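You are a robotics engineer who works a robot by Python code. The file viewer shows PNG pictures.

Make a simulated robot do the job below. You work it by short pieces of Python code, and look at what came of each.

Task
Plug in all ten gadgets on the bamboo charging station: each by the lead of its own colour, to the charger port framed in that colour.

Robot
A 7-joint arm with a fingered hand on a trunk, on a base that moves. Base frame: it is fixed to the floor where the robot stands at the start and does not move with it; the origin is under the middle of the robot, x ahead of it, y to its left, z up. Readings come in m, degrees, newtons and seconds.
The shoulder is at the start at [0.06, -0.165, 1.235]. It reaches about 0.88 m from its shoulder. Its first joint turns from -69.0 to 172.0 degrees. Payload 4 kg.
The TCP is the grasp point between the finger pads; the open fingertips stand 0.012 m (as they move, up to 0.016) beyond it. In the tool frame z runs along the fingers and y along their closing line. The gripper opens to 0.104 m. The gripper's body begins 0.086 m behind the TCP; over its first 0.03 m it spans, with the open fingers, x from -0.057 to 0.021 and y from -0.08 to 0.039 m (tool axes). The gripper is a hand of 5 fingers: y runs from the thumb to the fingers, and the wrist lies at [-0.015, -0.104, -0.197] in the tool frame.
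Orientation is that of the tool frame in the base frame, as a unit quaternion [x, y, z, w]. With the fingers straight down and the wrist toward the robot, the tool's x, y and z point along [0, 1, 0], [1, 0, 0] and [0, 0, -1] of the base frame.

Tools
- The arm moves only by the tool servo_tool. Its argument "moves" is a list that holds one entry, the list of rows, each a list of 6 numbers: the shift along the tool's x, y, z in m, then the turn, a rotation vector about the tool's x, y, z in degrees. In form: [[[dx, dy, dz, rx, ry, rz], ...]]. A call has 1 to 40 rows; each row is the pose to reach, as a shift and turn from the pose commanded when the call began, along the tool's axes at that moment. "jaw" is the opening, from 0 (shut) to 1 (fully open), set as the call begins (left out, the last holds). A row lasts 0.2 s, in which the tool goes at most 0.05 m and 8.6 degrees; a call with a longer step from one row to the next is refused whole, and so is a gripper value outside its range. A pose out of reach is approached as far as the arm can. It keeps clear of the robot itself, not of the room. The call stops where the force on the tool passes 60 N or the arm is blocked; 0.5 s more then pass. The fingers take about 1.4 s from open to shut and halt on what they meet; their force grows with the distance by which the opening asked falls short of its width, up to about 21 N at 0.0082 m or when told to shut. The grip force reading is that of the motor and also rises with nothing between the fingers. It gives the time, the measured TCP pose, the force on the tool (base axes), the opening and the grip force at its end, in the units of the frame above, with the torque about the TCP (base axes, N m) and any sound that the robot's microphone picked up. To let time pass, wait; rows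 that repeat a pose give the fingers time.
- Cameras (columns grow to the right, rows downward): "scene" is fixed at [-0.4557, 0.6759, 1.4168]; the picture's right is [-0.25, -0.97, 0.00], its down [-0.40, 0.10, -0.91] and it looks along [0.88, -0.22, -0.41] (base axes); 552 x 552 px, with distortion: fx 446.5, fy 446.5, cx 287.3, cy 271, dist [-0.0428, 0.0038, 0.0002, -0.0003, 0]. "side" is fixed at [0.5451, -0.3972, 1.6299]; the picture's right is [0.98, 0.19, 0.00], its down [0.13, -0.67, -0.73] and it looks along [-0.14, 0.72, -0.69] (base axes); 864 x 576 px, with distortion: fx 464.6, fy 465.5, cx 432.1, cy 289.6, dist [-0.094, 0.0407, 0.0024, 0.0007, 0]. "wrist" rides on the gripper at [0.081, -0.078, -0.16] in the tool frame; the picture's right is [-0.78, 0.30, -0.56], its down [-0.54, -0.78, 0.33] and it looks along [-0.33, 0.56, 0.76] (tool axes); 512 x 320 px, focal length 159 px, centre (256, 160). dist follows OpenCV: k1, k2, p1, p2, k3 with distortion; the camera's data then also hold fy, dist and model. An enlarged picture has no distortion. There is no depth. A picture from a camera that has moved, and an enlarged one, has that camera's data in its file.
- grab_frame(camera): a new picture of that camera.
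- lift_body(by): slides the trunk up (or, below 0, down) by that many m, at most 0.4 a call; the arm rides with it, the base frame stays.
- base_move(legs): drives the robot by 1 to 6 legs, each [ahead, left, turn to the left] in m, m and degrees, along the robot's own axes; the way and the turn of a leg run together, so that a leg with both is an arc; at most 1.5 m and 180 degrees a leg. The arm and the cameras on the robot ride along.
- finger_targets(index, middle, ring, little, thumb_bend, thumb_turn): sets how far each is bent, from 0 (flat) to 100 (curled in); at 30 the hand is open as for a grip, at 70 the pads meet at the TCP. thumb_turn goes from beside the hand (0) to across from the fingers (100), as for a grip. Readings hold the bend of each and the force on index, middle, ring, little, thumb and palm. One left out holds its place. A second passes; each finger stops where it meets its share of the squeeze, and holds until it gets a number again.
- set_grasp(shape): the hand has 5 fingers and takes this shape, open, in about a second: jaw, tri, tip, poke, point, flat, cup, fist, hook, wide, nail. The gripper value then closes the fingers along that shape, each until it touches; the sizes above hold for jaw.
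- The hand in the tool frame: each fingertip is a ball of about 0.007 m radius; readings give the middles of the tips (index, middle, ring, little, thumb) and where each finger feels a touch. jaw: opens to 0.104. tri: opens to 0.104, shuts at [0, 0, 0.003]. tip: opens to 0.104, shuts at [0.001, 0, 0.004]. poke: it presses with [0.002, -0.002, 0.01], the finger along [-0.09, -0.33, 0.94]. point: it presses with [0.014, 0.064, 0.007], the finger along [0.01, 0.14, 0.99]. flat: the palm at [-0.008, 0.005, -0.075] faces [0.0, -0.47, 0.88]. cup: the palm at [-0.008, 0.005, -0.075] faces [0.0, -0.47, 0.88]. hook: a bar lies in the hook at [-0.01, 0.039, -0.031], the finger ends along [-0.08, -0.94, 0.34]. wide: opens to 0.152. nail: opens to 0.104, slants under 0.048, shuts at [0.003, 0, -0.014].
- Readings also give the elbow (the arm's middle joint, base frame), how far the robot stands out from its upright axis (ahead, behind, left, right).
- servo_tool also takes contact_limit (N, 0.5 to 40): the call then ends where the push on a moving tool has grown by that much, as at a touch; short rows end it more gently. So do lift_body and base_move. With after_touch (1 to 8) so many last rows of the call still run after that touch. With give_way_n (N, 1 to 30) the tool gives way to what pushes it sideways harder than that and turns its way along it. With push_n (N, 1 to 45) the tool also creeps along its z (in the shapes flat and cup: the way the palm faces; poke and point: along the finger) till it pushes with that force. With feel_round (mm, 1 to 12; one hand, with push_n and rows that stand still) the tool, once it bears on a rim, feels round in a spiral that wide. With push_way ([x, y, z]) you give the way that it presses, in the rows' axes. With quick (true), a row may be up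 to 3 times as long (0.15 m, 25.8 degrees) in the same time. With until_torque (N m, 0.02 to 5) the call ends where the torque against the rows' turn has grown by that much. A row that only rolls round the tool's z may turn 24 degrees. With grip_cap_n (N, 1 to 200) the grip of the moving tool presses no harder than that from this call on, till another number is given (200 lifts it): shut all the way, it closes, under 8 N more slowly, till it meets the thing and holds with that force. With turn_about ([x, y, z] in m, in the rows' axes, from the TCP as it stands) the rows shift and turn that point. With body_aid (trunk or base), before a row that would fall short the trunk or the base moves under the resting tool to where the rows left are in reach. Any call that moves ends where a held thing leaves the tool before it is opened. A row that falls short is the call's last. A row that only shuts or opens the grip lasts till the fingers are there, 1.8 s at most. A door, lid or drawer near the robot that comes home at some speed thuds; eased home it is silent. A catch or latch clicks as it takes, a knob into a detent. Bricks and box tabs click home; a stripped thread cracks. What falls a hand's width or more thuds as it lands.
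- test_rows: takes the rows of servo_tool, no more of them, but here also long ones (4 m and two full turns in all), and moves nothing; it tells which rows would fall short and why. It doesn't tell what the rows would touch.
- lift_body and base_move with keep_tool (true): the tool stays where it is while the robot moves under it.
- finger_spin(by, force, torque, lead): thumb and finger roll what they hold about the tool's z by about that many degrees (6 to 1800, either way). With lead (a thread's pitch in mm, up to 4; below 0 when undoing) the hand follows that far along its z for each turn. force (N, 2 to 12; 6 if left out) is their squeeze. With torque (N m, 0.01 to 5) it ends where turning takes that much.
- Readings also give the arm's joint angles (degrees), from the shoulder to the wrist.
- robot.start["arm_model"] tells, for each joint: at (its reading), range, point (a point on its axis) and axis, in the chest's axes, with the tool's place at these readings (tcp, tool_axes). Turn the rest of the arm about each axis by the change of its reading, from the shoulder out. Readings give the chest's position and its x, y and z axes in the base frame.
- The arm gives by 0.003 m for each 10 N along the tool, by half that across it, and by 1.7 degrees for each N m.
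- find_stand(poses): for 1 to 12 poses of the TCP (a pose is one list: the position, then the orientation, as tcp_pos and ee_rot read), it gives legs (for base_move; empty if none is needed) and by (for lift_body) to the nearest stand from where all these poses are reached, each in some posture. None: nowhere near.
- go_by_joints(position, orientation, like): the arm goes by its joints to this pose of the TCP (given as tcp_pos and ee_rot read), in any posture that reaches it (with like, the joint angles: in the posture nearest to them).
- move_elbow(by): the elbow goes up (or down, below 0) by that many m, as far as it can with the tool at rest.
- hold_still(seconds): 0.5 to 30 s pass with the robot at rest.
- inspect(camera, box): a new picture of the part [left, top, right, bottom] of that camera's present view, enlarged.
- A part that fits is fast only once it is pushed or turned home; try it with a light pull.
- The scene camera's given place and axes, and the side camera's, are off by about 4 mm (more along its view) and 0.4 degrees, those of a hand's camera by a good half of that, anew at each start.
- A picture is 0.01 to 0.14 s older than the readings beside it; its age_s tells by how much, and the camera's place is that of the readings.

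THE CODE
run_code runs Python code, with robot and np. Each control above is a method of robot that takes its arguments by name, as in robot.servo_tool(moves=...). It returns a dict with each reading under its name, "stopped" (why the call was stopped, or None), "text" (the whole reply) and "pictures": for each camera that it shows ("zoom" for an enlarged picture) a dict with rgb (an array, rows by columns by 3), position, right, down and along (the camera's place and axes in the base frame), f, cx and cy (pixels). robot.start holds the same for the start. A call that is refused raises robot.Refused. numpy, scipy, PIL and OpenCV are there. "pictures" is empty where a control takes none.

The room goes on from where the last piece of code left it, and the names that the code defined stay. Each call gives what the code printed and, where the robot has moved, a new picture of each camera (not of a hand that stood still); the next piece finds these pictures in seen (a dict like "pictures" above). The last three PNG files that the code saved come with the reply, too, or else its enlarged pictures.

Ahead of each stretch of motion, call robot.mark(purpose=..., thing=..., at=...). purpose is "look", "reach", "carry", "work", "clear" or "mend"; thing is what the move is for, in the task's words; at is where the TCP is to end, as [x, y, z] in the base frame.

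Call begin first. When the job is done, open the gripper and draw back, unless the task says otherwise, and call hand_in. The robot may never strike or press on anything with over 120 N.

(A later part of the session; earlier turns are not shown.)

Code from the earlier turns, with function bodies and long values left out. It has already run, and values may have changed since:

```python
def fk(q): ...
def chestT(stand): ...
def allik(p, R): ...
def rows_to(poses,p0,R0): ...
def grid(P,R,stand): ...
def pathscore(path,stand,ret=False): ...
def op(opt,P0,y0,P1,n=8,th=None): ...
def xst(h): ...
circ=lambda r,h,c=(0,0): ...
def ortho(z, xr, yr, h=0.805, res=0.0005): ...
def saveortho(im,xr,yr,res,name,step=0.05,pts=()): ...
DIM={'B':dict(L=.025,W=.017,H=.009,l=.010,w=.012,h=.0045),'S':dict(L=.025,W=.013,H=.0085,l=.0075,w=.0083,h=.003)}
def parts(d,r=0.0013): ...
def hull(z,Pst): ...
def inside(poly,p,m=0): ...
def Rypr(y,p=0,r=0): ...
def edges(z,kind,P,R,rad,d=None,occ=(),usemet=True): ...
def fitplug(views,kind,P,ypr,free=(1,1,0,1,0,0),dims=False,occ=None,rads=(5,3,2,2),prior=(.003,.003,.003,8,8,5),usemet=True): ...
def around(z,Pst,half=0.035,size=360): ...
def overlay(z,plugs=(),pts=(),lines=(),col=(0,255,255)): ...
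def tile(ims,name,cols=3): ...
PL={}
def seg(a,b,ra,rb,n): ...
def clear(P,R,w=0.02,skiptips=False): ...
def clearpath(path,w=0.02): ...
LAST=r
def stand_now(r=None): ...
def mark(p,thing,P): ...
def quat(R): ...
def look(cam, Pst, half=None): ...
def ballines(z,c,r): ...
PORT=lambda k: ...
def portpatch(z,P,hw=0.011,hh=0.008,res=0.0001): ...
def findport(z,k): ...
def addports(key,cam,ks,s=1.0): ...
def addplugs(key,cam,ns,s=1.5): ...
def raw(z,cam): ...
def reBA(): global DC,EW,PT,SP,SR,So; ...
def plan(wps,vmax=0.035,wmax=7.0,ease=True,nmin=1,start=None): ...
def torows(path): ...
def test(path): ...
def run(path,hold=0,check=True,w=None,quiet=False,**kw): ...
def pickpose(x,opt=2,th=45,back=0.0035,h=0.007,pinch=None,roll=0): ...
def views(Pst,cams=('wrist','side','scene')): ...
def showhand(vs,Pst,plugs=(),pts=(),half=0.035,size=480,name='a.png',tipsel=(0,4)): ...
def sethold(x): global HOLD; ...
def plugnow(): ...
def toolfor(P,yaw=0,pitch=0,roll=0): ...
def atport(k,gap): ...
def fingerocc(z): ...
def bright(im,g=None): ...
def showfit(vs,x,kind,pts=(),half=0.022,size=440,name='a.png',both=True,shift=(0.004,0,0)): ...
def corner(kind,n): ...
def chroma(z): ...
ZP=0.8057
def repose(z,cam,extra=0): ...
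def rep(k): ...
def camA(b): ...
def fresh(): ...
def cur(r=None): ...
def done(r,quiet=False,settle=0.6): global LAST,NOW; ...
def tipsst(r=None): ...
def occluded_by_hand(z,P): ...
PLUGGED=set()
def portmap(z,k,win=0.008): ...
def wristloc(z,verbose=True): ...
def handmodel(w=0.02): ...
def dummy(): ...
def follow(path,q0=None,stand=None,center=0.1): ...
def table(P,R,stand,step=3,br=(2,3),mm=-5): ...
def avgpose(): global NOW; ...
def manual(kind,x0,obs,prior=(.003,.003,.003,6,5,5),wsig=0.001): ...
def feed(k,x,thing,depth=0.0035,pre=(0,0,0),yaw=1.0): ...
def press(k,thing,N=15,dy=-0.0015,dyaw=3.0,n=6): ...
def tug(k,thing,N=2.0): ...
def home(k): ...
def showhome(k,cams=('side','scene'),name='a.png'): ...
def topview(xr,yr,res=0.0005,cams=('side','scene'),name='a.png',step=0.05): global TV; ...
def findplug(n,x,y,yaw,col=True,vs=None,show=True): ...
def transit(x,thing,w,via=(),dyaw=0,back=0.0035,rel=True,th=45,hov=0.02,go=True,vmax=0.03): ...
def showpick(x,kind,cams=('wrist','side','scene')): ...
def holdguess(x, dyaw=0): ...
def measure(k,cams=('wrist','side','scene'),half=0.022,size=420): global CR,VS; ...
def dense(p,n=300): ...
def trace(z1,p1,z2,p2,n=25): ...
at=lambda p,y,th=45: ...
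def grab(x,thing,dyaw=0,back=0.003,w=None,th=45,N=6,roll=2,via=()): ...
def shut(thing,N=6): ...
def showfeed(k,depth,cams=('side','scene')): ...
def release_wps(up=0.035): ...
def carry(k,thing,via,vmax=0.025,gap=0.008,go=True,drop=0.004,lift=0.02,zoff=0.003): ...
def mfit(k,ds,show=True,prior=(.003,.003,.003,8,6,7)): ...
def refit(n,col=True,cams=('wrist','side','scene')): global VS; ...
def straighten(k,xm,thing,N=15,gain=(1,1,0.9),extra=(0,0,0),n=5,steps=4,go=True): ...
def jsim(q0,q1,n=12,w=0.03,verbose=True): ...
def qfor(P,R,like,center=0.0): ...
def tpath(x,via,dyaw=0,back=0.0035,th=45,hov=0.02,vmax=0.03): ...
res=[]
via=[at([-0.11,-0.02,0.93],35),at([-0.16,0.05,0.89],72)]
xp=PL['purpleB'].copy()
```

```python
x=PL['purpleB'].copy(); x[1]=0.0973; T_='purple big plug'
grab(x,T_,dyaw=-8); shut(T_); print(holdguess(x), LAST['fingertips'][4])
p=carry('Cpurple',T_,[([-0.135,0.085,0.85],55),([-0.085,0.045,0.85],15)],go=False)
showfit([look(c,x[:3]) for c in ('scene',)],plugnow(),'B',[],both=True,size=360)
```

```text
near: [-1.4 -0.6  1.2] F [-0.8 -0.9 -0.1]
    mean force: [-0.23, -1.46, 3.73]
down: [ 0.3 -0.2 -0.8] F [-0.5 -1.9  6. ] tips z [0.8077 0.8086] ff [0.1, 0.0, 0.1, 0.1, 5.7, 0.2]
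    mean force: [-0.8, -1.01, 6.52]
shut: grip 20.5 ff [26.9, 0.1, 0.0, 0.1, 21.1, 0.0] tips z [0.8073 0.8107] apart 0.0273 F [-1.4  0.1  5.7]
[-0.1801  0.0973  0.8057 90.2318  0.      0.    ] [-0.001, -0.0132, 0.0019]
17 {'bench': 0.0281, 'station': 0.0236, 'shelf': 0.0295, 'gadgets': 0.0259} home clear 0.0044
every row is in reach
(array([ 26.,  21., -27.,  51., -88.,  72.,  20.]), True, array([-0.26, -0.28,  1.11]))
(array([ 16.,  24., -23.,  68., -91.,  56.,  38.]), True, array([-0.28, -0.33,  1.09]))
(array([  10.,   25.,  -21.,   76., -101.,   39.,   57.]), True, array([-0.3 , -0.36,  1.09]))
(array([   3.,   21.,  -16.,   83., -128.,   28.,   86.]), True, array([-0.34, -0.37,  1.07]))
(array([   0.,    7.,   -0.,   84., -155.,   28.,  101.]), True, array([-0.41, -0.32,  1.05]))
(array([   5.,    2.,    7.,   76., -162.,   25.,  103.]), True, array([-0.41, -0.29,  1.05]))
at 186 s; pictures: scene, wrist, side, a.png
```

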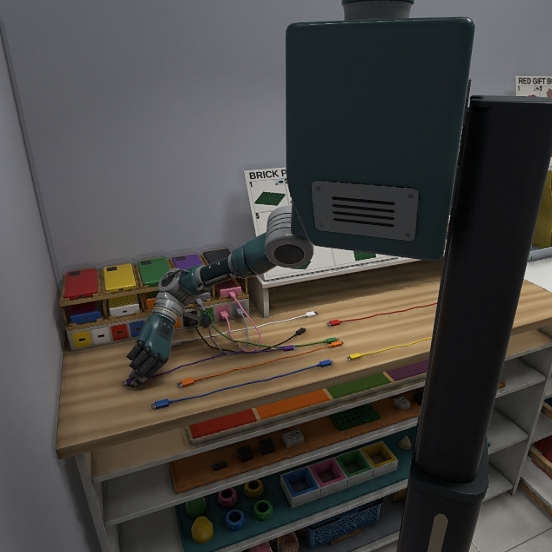

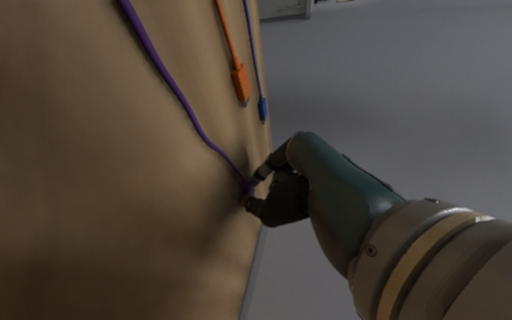

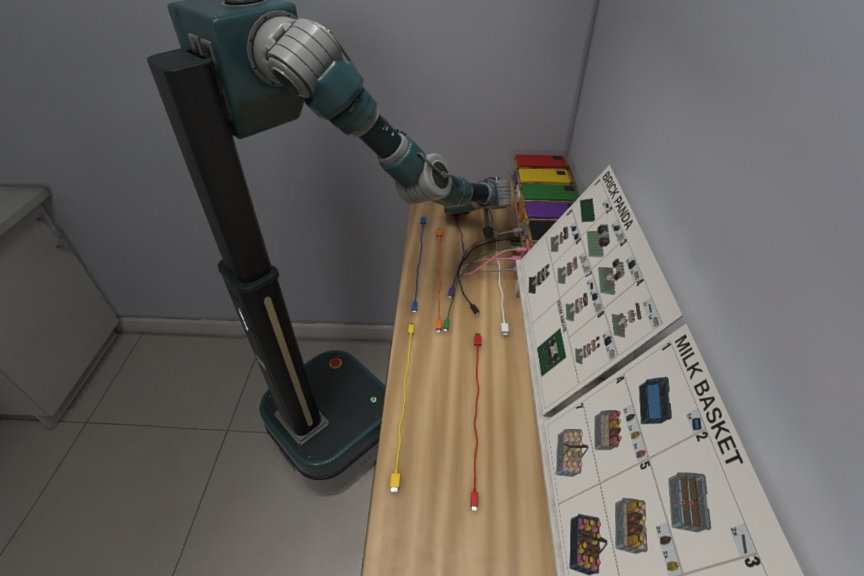

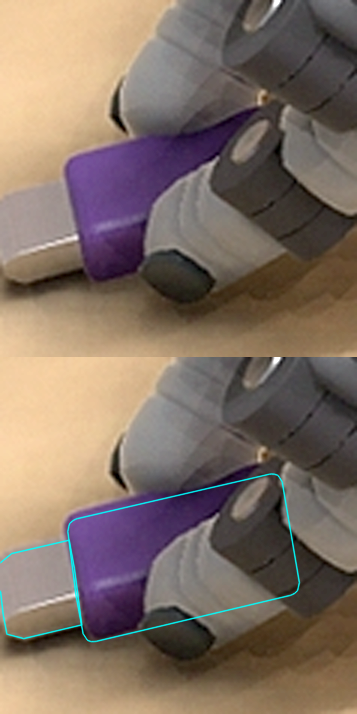

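```python
def tcorr(p,k):
    for ypr in [(-6,0,0),(6,0,0),(0,0,8),(0,0,-8),(0,6,0),(0,-6,0)]:
        q=p+[toolfor(atport(k,0.002),*ypr),toolfor(atport(k,-0.008),*ypr)]; print(ypr,test(q)[:110].replace('\n',' '))
tcorr(p,'Cpurple')
```

```text
(-6, 0, 0) every row is in reach
(6, 0, 0) every row is in reach
(0, 0, 8) every row is in reach
(0, 0, -8) every row is in reach
(0, 6, 0) every row is in reach
(0, -6, 0) every row is in reach
at 186 s; pictures: scene, wrist, side
```

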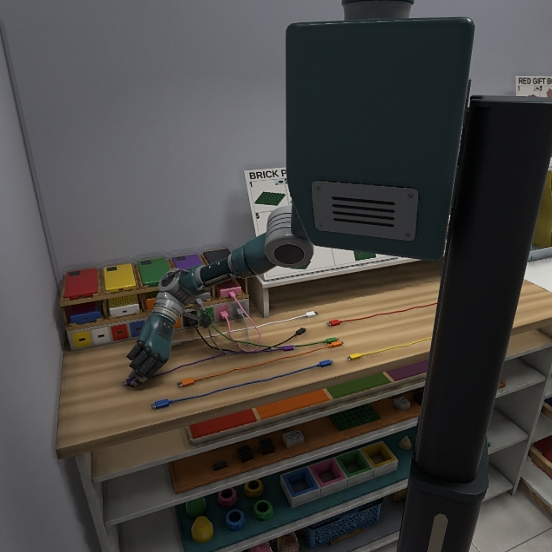

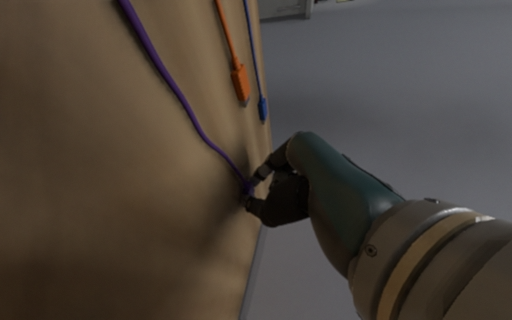

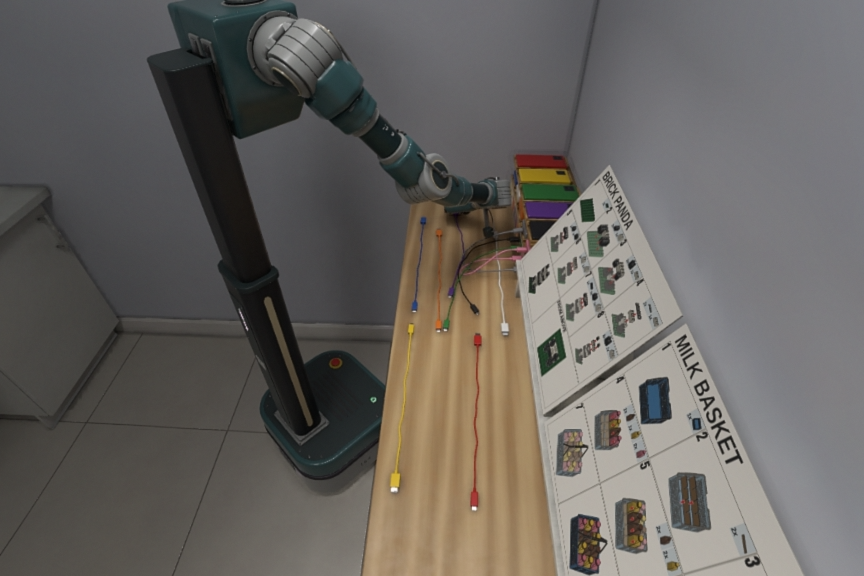

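```python
carry('Cpurple',T_,[([-0.135,0.085,0.85],55),([-0.085,0.045,0.85],15)]); print(LAST['fingertips'][4]); measure('Cpurple')
```

```text
17 {'bench': 0.0281, 'station': 0.0236, 'shelf': 0.0295, 'gadgets': 0.0259} home clear 0.0044
t 189.8 | P [-0.0323  0.0195  0.8403] (settled [1.3 1.  1.3] ) F [ 0.2 -0.   1. ] w 0.0084 grip 9.6 q [   5    2    8   77 -163   26  103] elb [-0.41 -0.29  1.05]
    off mm [ 1.2 -2.   0.5] deg [-0.5 -0.2 -0.1]
[-0.001, -0.0151, 0.0033]
   expected [-0.0286  0.0195  0.8336 -0.0663 -0.2167 -0.4894] port [0.     0.022  0.8307] offsets [0, 420, 840] grip 9.6
at 190 s; pictures: scene, wrist, side, a.png
```

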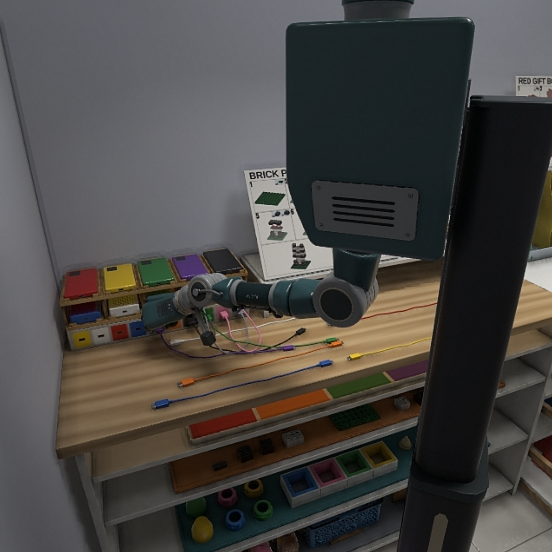

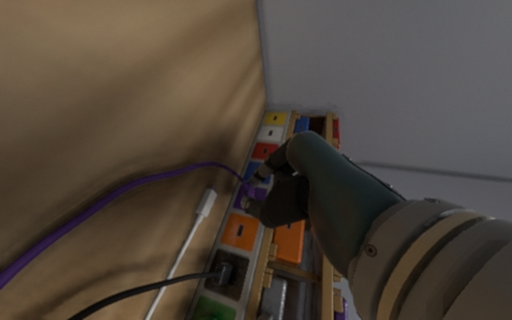

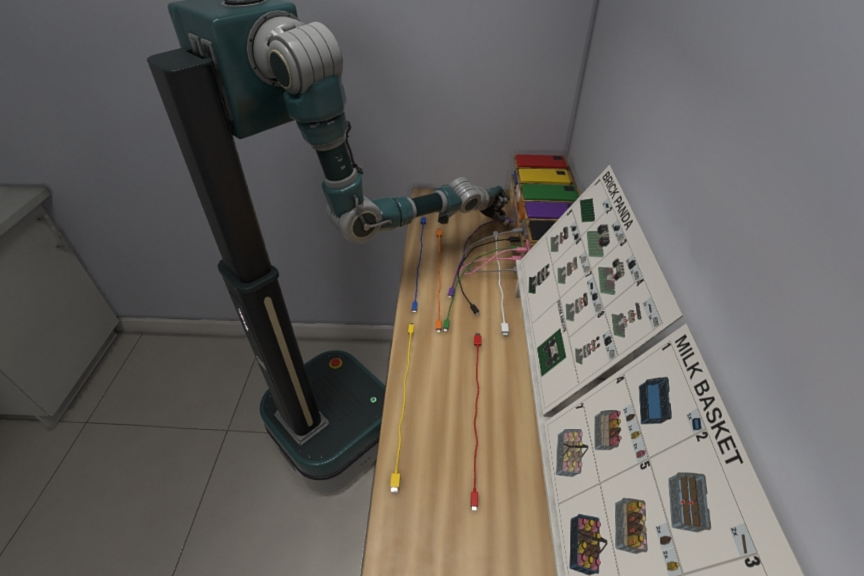

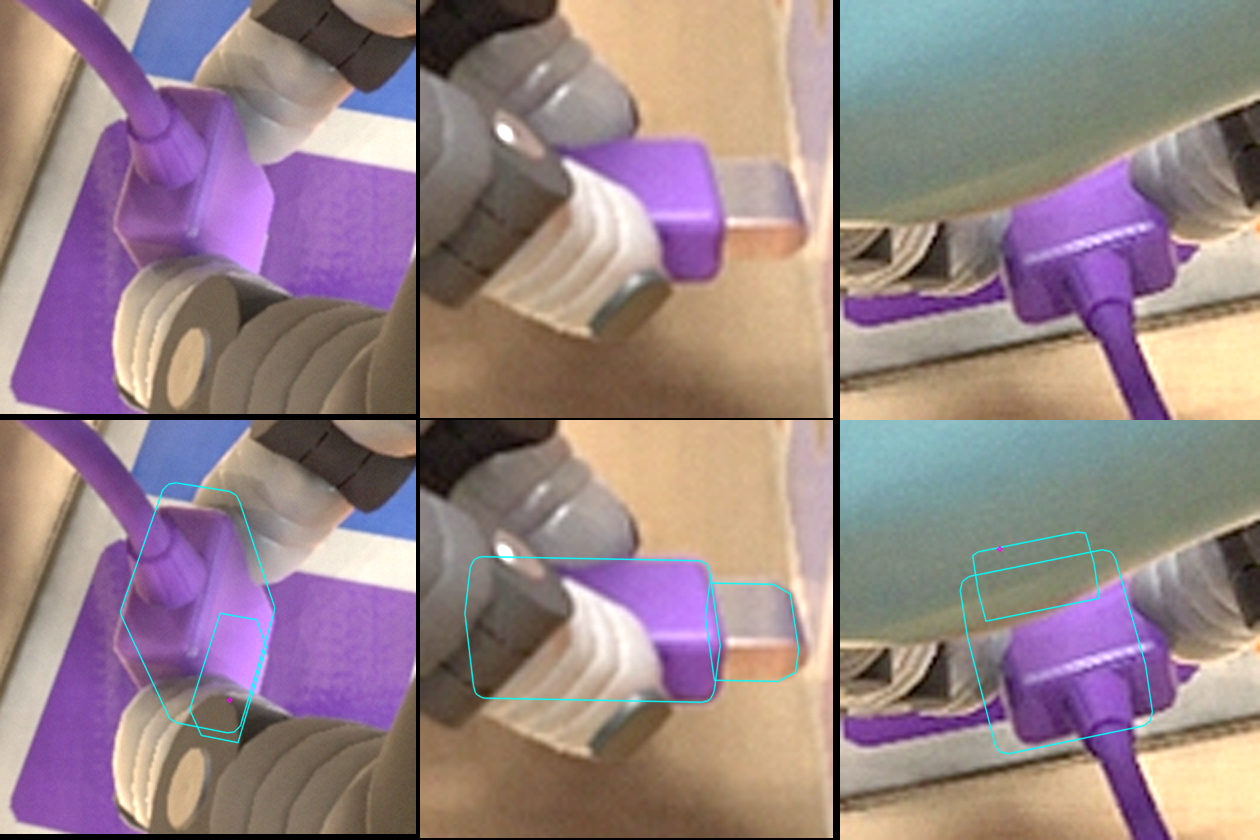

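```python
xm=mfit('Cpurple',[dict(rtl=(224,92),rtr=(187,240),rbr=(114,222),ftl=(273,195)),dict(ftl=(287,140),ftr=(299,213),fbr=(295,281),mtl=(371,160),mtr=(381,222)),dict(rtl=(170,265),rtr=(326,222),rbr=(336,283),rbl=(181,326))])
```

```text
res [ 0.4  0.8 -0.  -1.9  0.5  0.4 -0.6  0.6 -1.4 -0.6  1.1  1.1  0.4 -2.1 -0.6  2.   0.7 -1.   1.8 -0.5 -1.5  1.6 -1.4  0.9  1.7 -1.2] wrist shift [-0.5 -0.5 -0.7]
   fit [-0.0285  0.0177  0.8347  2.862  -1.3681 -1.9872] tip vs port [-7.4 -3.3  4.6]
at 190 s; pictures: a.png
```

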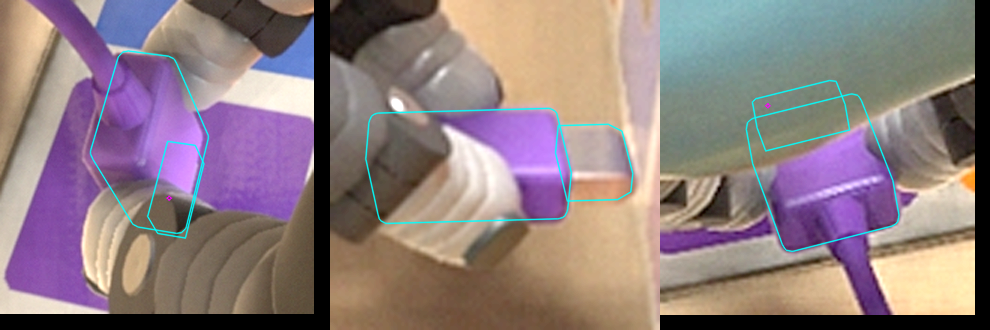

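```python
T_='purple big plug into the purple charger port'
tip,F=feed('Cpurple',xm,T_,depth=0.0035,yaw=0); showfeed('Cpurple',0.003)
```

```text
stopped in row 9: the force on the tool changed by as much as was asked; the commanded pose now lies on the ro
   feed: F [-3.   0.1  0.1]
   tip vs port mm [ 2.3  0.7 -1.1] (home at 8.5) ypr [-0.2 -0.   0.1] ff 21.6 22.2 tq [-0.03 -0.01 -0.01]
at 193 s; pictures: scene, wrist, side, a.png
```

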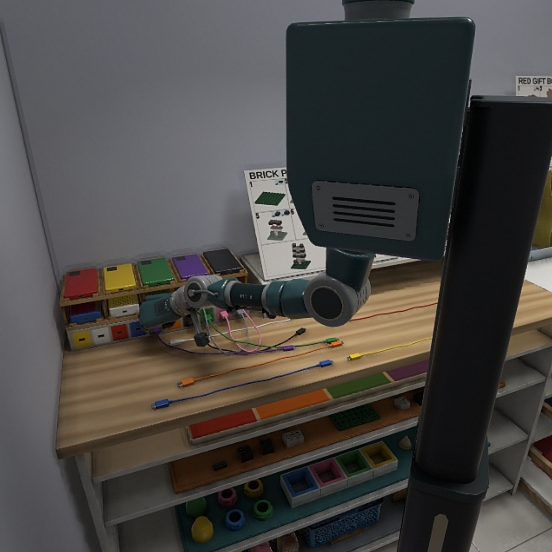

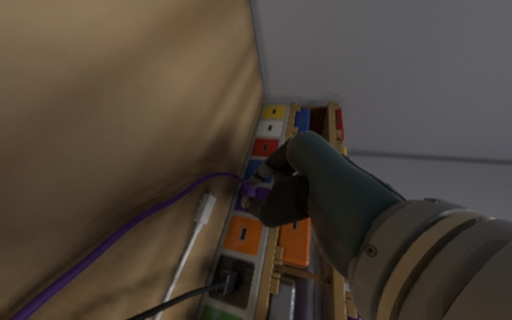

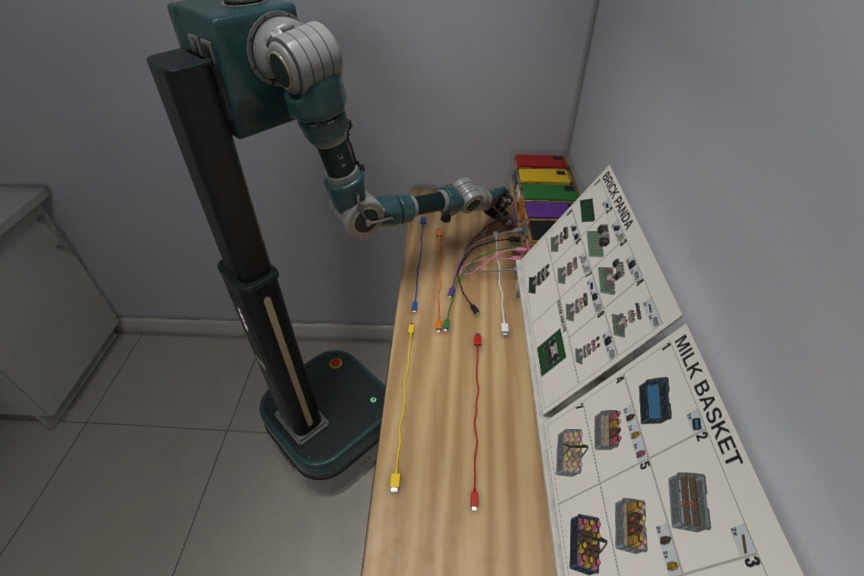

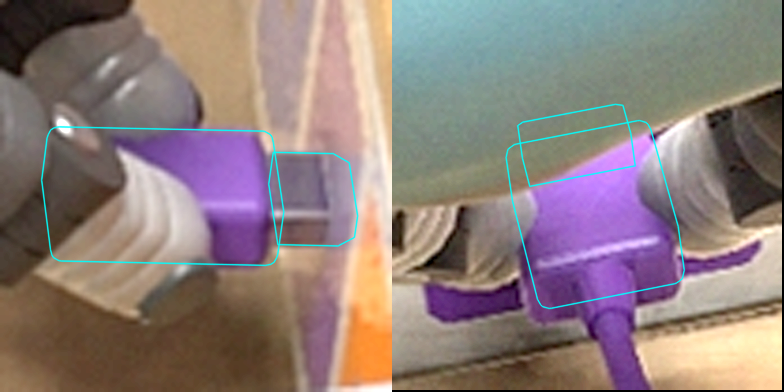

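```python
if press('Cpurple',T_,N=15,dy=-0.0012,dyaw=2,n=7): tug('Cpurple',T_); PLUGGED.add('Cpurple')
showhome('Cpurple'); print(PLUGGED)
```

```text
mean force: [-13.23, -2.18, 2.89]
   press: F [-14.6  -0.8   2.5]
   tip vs port mm [ 6.9  1.2 -1.4] (home at 8.5) ypr [2.  0.3 0.2] ff 24.0 24.9 tq [-0.06  0.04 -0.04]
{'Gpink', 'Cblack', 'Cgrey', 'Cgreen', 'Cpink', 'Ggrey'}
at 195 s; pictures: scene, wrist, side, a.png
```

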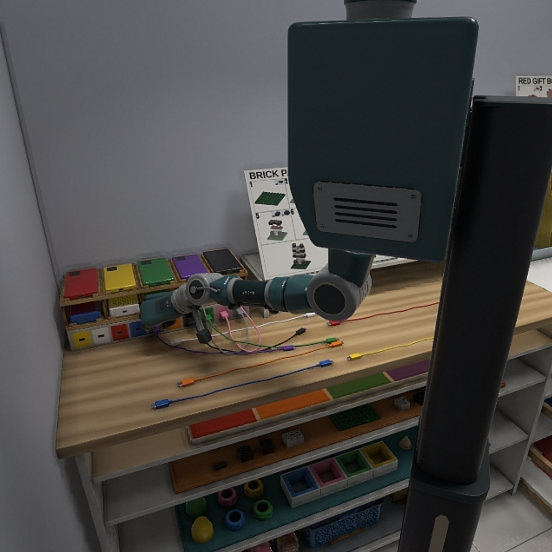

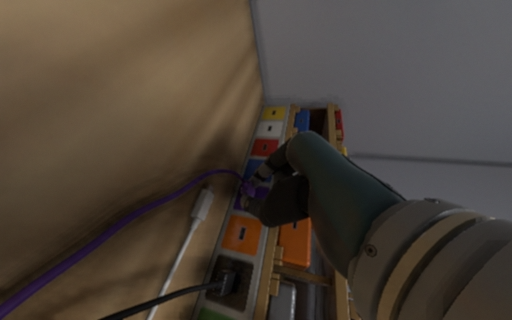

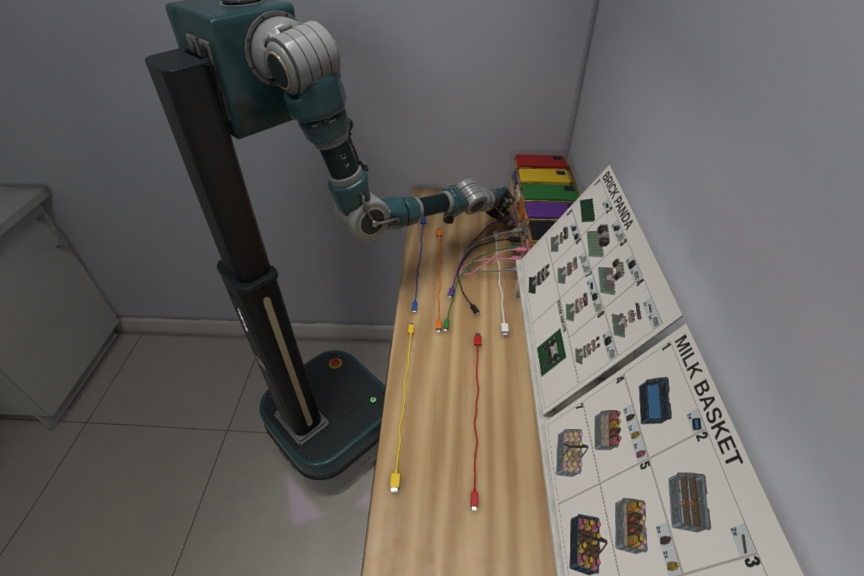

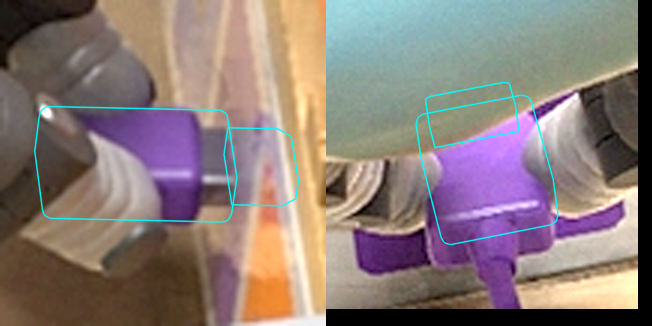

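```python
print(LAST['fingertips']); measure('Cpurple')
```

```text
[[0.0011, 0.0109, 0.0044], [-0.0074, -0.0015, -0.0593], [-0.0242, -0.0044, -0.0668], [-0.0377, -0.0052, -0.0711], [0.0008, -0.0147, 0.0028]]
   expected [-0.0142  0.0224  0.8293  2.0336  0.2982  0.1856] port [0.     0.022  0.8307] offsets [0, 422, 844] grip 21.4
at 195 s; pictures: a.png
```

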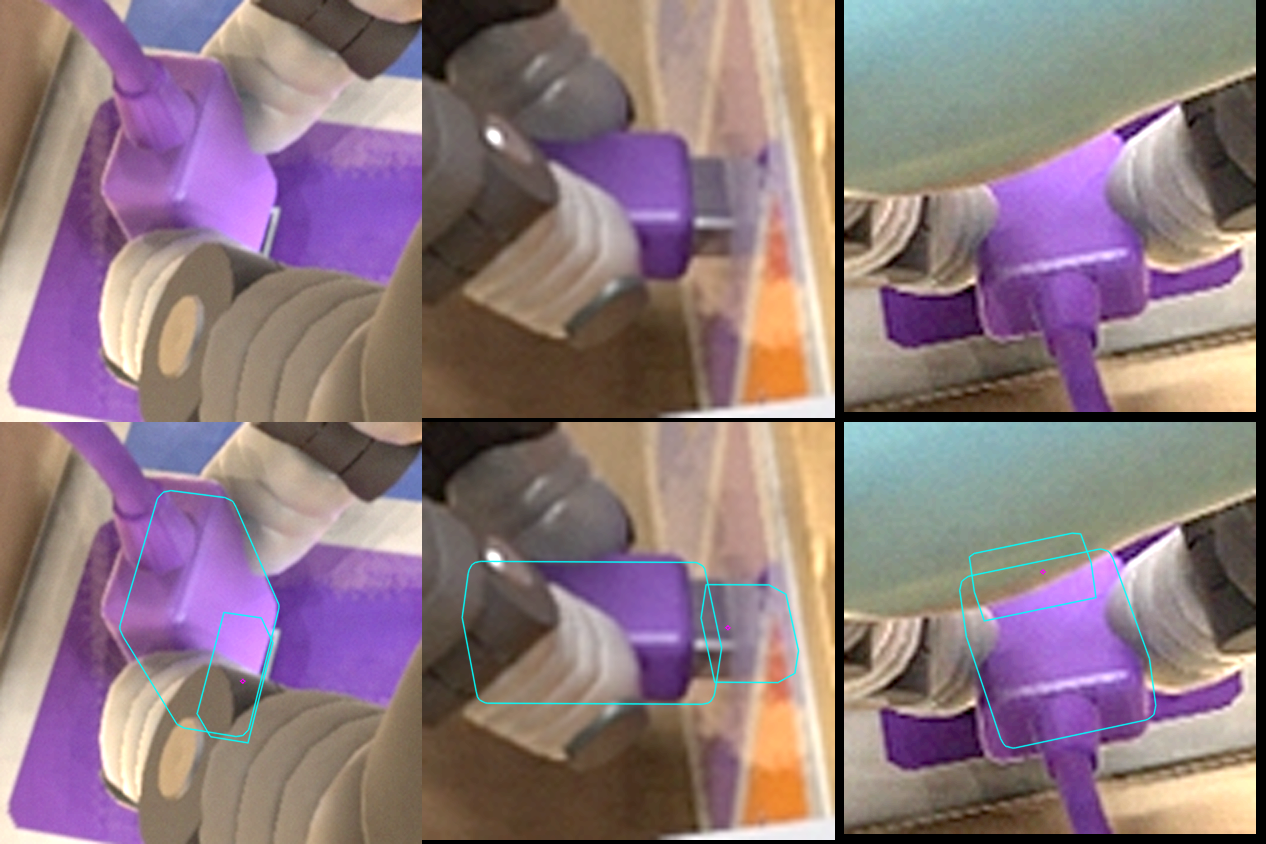

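```python
xm=mfit('Cpurple',[dict(rtl=(221,60),rtr=(176,207),rbr=(102,190),ftl=(277,175)),dict(ftl=(262,134),ftr=(266,214),fbr=(264,279)),dict(rtl=(134,284),rtr=(297,254),rbr=(303,313),rbl=(141,343))])
```

```text
res [-0.3  0.9  0.2 -1.9  1.1  0.  -0.9  0.8 -1.2 -0.2  1.4  1.3  0.2 -1.8  2.9 -0.5 -2.5  0.9 -2.4  0.8  2.8 -0.6] wrist shift [-0.2 -1.2 -0.2]
   fit [-0.0165  0.0236  0.8292 -0.2093 -2.2366  1.3198] tip vs port [ 4.6  1.5 -0.6]
at 195 s; pictures: a.png
```

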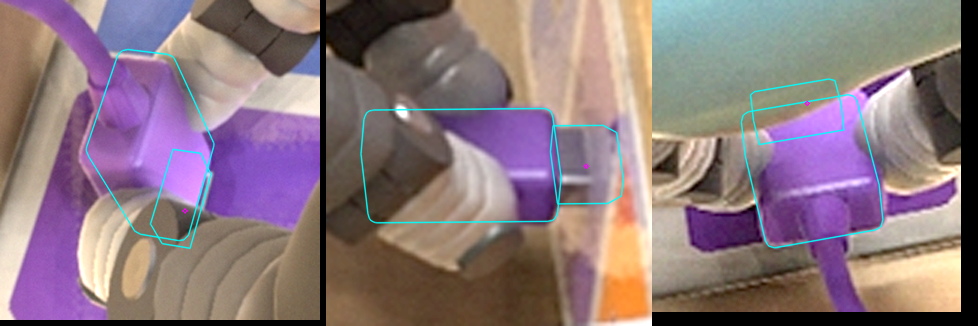

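```python
sethold(xm)
ok=straighten('Cpurple',xm,T_,N=17,gain=(1,1,1),extra=(0,-0.0015,0.0012),n=5,steps=3)
if ok: tug('Cpurple',T_); PLUGGED.add('Cpurple')
showhome('Cpurple')
```

```text
clear {'bench': 0.0231, 'station': 0.0085, 'shelf': 0.0176, 'gadgets': 0.0064} shift [ 0.2 -1.5  1.9] every row is in reach
    mean force: [-14.81, -2.05, 1.48] / heard: snap
   press: F [-15.7  -0.3   2.3]
   tip vs port mm [8.4 0.3 0.1] (home at 8.5) ypr [0.2 0.4 0.1] ff 24.1 24.4 tq [0.05 0.03 0.  ]
    mean force: [-2.18, 1.89, -1.31]
   tug: F [ 4.6  3.3 -2.7]
   tip vs port mm [ 4.6 -1.2  0.2] (home at 8.5) ypr [-0.1 -0.2  0.2] ff 20.9 18.5 tq [ 0.09  0.02 -0.04]
at 198 s; pictures: scene, wrist, side, a.png
```

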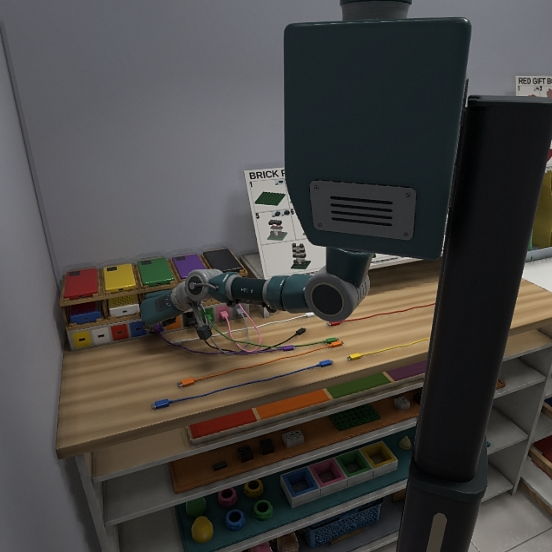

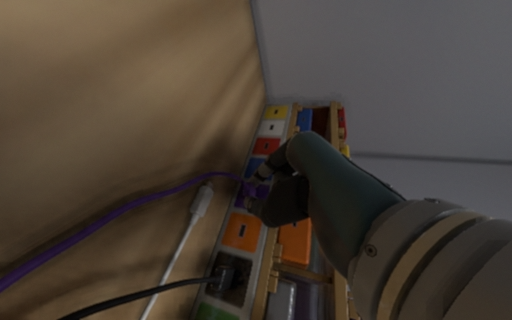

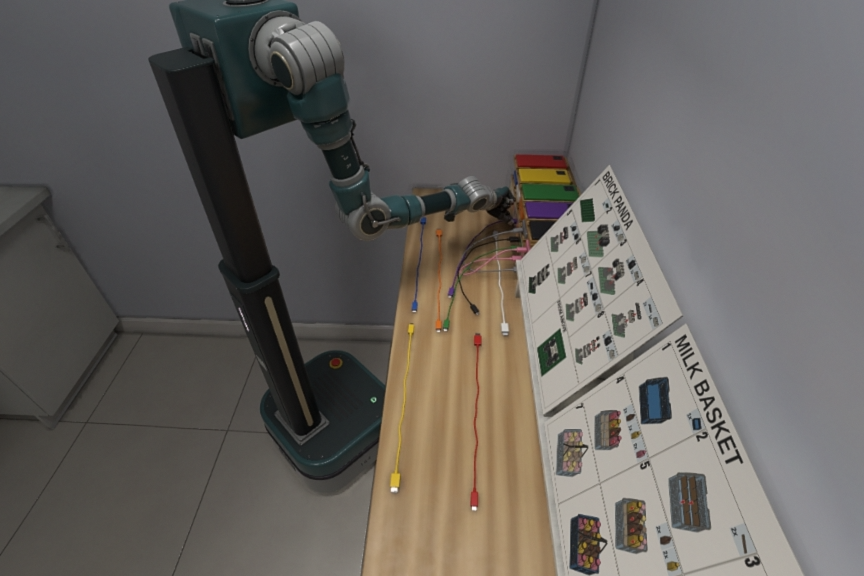

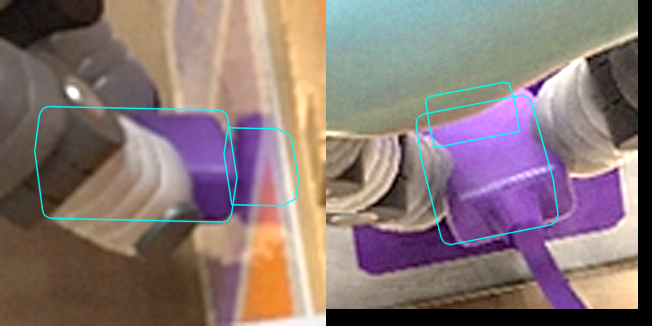

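```python
topview((-0.33,0.02),(-0.47,0.2),0.0007,('side','scene'))
findplug('orangeB',-0.229,-0.013,95)
```

```text
orangeB [-0.2279 -0.0132  0.8057 95.9408  0.      0.    ] [33, 59] 0.49
at 198 s; pictures: a.png, b.png
```

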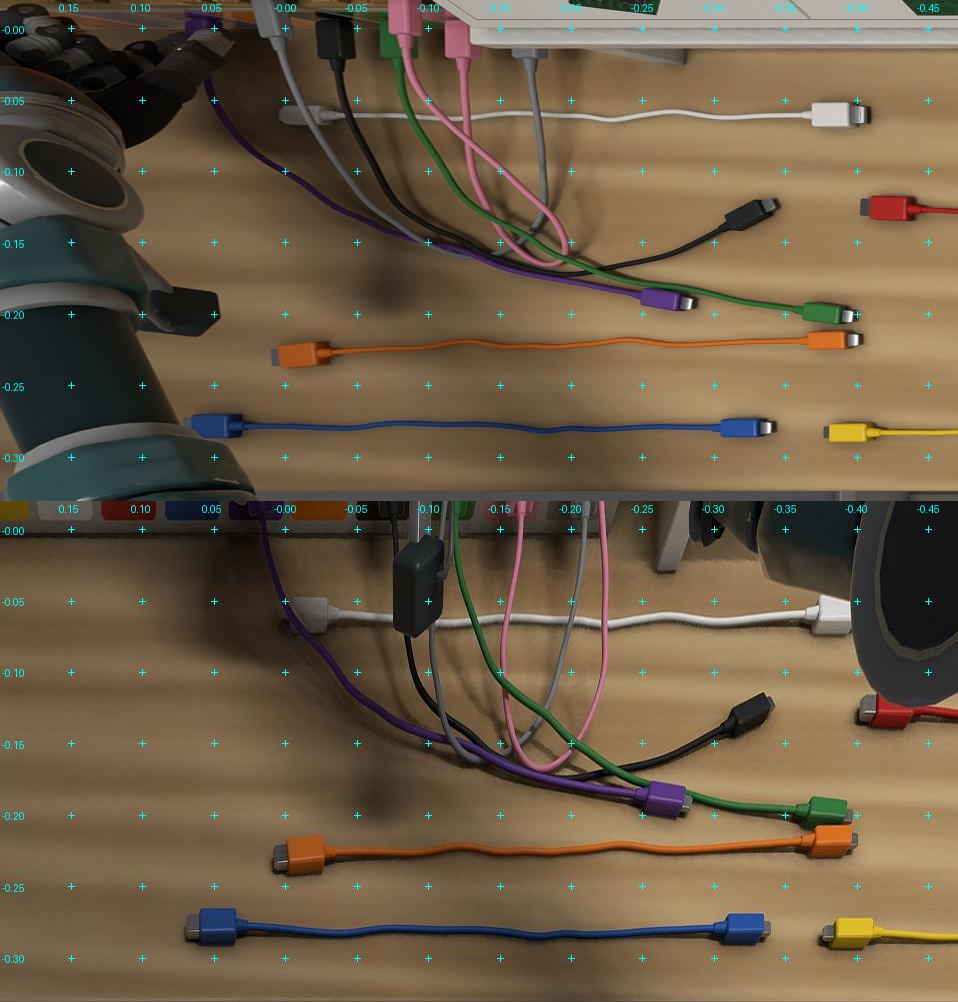

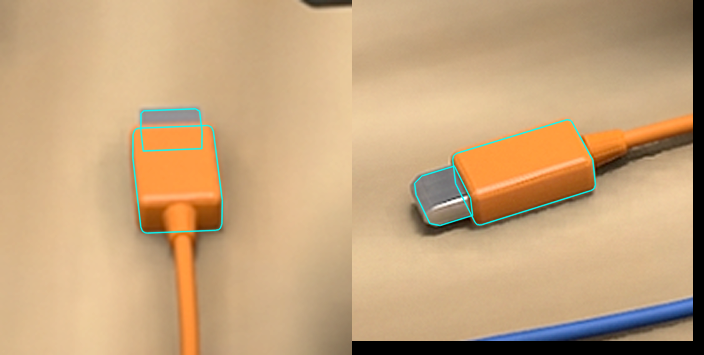

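```python
T_='orange big plug'
via=[at([-0.13,0.015,0.895],35),at([-0.2,-0.015,0.885],72)]
transit(PL['orangeB'],T_,0.028,via=via,dyaw=-7)
xf=refit('orangeB',True,('wrist','side','scene'))
```

```text
20 {'bench': 0.0118, 'wall': 0.181, 'riser': 0.0942, 'leg': 0.1087, 'station': 0.0378, 'shelf': 0.033, 'gadgets': 0.036, 'board': 0.1058}
t 204.4 | P [-0.235  -0.0211  0.8234] (settled [-2.2  0.1 -0.4] ) F [-0.2  0.3 -0.2] w 0.0276 grip 0.1 q [  5  32 -24  76 -87  68  22] elb [-0.3 -0.4  1.1]
    off mm [-5.9  1.9 -0.7] deg [-0.6  0.1 -0.2]
orangeB [-0.2279 -0.0132  0.8057 95.9408  0.      0.    ] -> [-0.2285 -0.0124  0.8057 94.6632  0.      0.    ] [69, 0, 33] 0.49
at 204 s; pictures: scene, wrist, side, a.png
```

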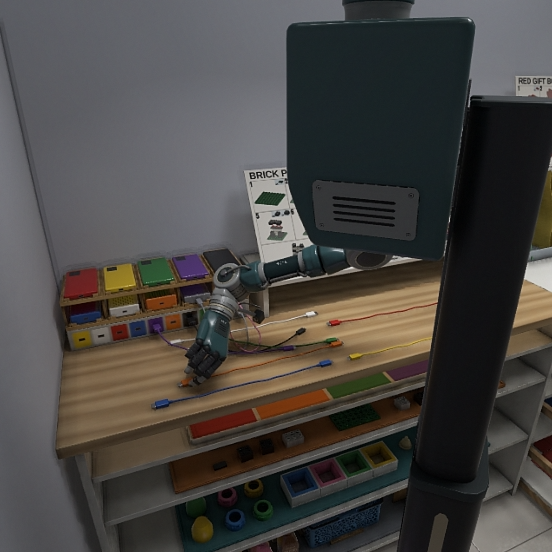

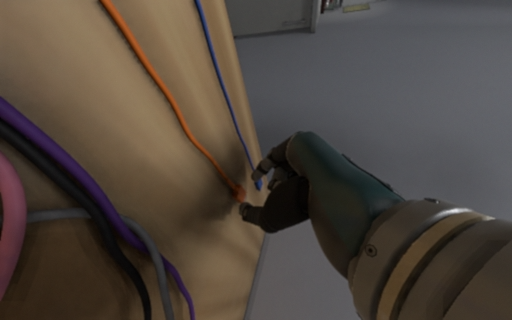

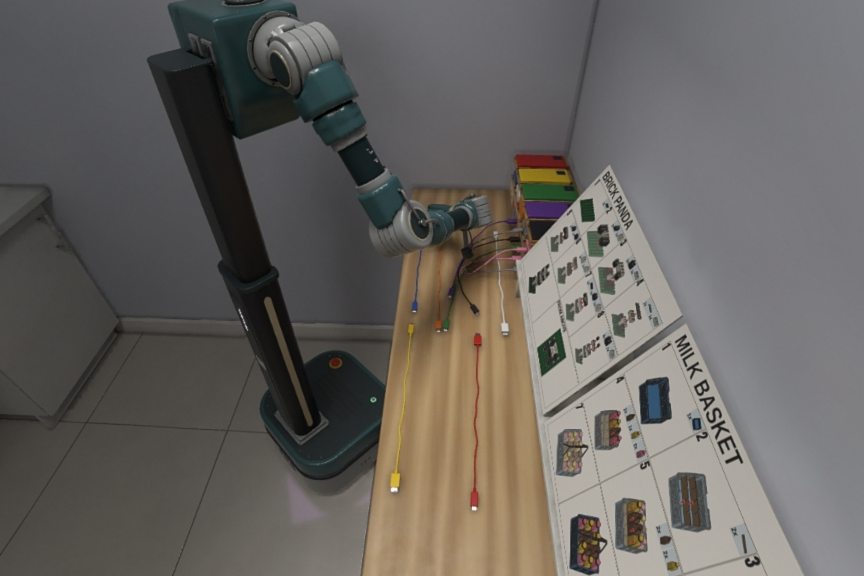

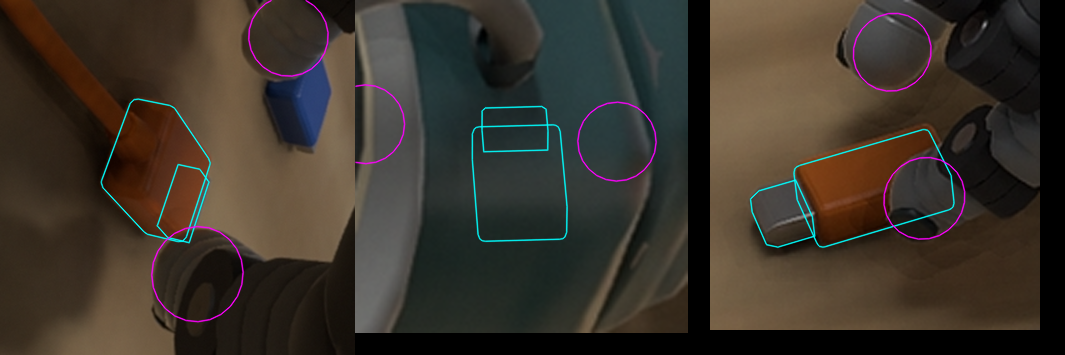

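```python
x=(PL['orangeB']+xf)/2
grab(x,T_,dyaw=-6); shut(T_); print(holdguess(x), LAST['fingertips'][4])
viaO=[([-0.232,0.06,0.832],88),([-0.222,0.132,0.838],74),([-0.15,0.115,0.85],45),([-0.095,0.035,0.86],16),([-0.066,-0.012,0.852],4)]
p=carry('Corange',T_,viaO,go=False,vmax=0.03)
showfit([look(c,x[:3]) for c in ('scene',)],plugnow(),'B',[],both=True,size=300)
```

```text
near: [-0.   0.2  1.5] F [ 0.1 -0.1  0.5]
    mean force: [0.52, -0.75, 3.57]
down: [ 0.7 -1.  -1.1] F [ 0.  -1.1  3.4] tips z [0.8077 0.8085] ff [0.0, 0.0, 0.0, 0.0, 4.5, 0.0]
    mean force: [-1.79, -0.23, 6.65]
shut: grip 20.6 ff [26.4, 0.0, 0.1, 0.0, 19.6, 0.0] tips z [0.8079 0.8091] apart 0.0247 F [-2.6 -0.9  7.3]
[-0.2287 -0.0128  0.8057 89.3297  0.      0.    ] [-0.0008, -0.0136, 0.0034]
20 {'bench': 0.0257, 'station': 0.0264, 'gadgets': 0.0286} home clear 0.0073
every row is in reach
(array([  7.,  31., -24.,  75., -85.,  70.,  23.]), True, array([-0.29, -0.39,  1.1 ]))
(array([ 17.,  22., -28.,  68., -92.,  63.,  32.]), True, array([-0.29, -0.32,  1.09]))
(array([ 14.,  20., -26.,  72., -99.,  48.,  47.]), True, array([-0.31, -0.32,  1.08]))
(array([  10.,   20.,  -23.,   77., -112.,   35.,   67.]), True, array([-0.32, -0.33,  1.07]))
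(array([   2.,   16.,  -13.,   86., -138.,   31.,   91.]), True, array([-0.36, -0.36,  1.06]))
(array([  -5.,    7.,    2.,   91., -156.,   30.,  102.]), True, array([-0.43, -0.35,  1.05]))
(array([  -0.,    6.,    7.,   81., -157.,   26.,  102.]), True, array([-0.41, -0.33,  1.05]))
at 209 s; pictures: scene, wrist, side, a.png
```

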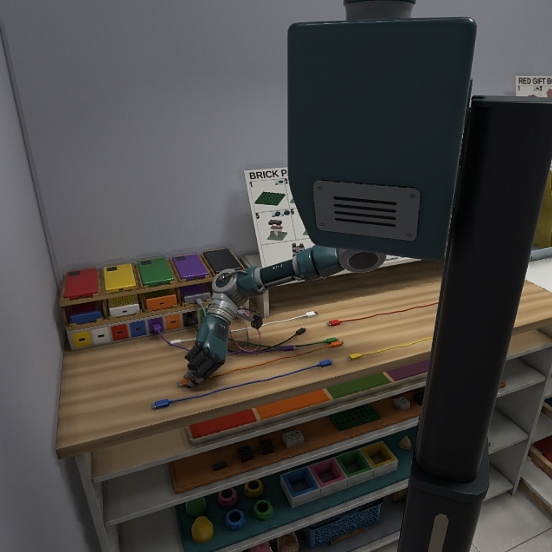

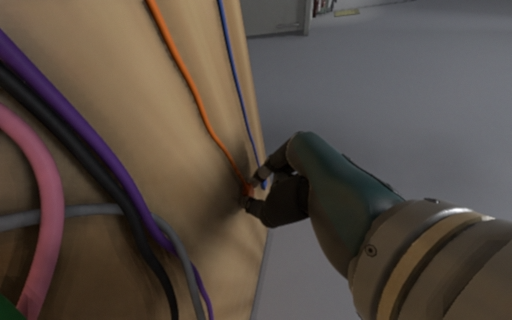

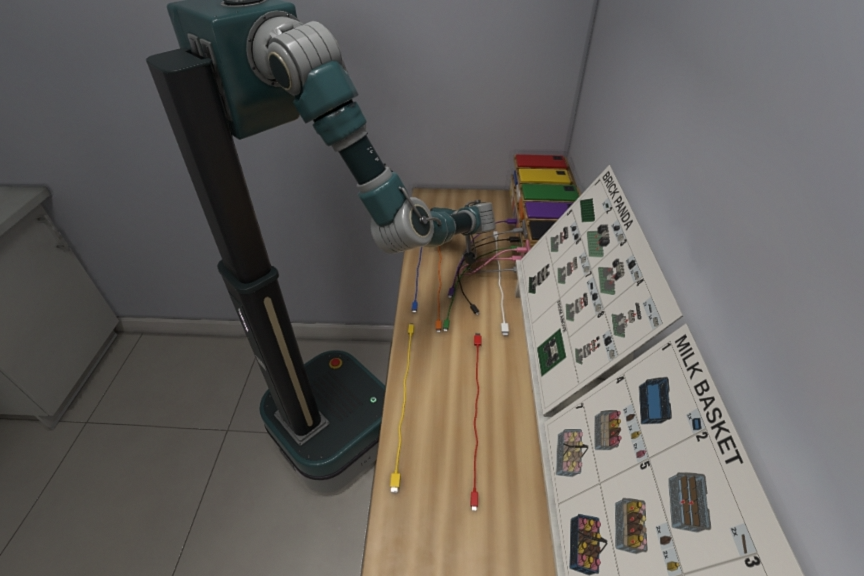

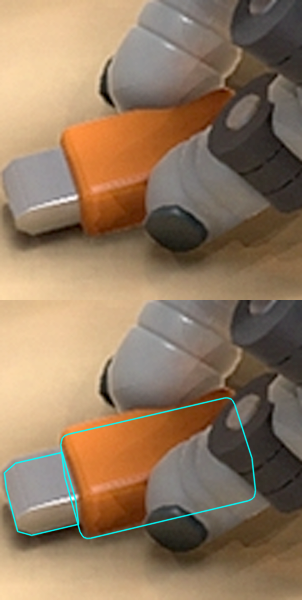

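```python
def plugclear(path,w=0.012,ks=None):
    H=handmodel(w); out={}
    for k in (ks or PLUGGED):
        d=DIM['B' if k[0]=='C' else 'S']; c0=PORT(k); lo=c0+[-d['L']-0.001,-d['W']/2,-d['H']/2]; hi=c0+[0,d['W']/2,d['H']/2]; m=1
        for P,R in path:
            c=H[:,:3]@R.T+P; m=min(m,(np.linalg.norm(np.maximum(np.maximum(lo-c,c-hi),0),axis=1)-H[:,3]).min())
        if m<0.025: out[k]=round(float(m),4)
    return out
print(plugclear(p),plugclear([toolfor(home('Corange')[:3]+[0.002,0,0],2)]))
carry('Corange',T_,viaO,vmax=0.025); print(LAST['fingertips'][4]); measure('Corange')
```

```text
{'Cblack': 0.0148, 'Cpurple': 0.0147} {'Cblack': 0.0046, 'Cpurple': 0.0074, 'Ggrey': 0.024}
22 {'bench': 0.0249, 'station': 0.0264, 'gadgets': 0.0286} home clear 0.0073
t 213.8 | P [-0.0336 -0.0205  0.8379] (settled [-0.5  1.2 -1.2] ) F [-0.2  0.3  0.3] w 0.006 grip 9.6 q [   0    5    8   81 -157   25  101] elb [-0.41 -0.32  1.05]
    off mm [ 2.7  0.4 -1.5] deg [-0.2 -0.3 -0.2]
[-0.0007, -0.0157, 0.0034]
   expected [-0.0262 -0.0222  0.8328 -0.2141 -0.3006 -0.1604] port [-0.     -0.022   0.8307] offsets [0, 423, 846] grip 9.6
at 214 s; pictures: scene, wrist, side, a.png
```

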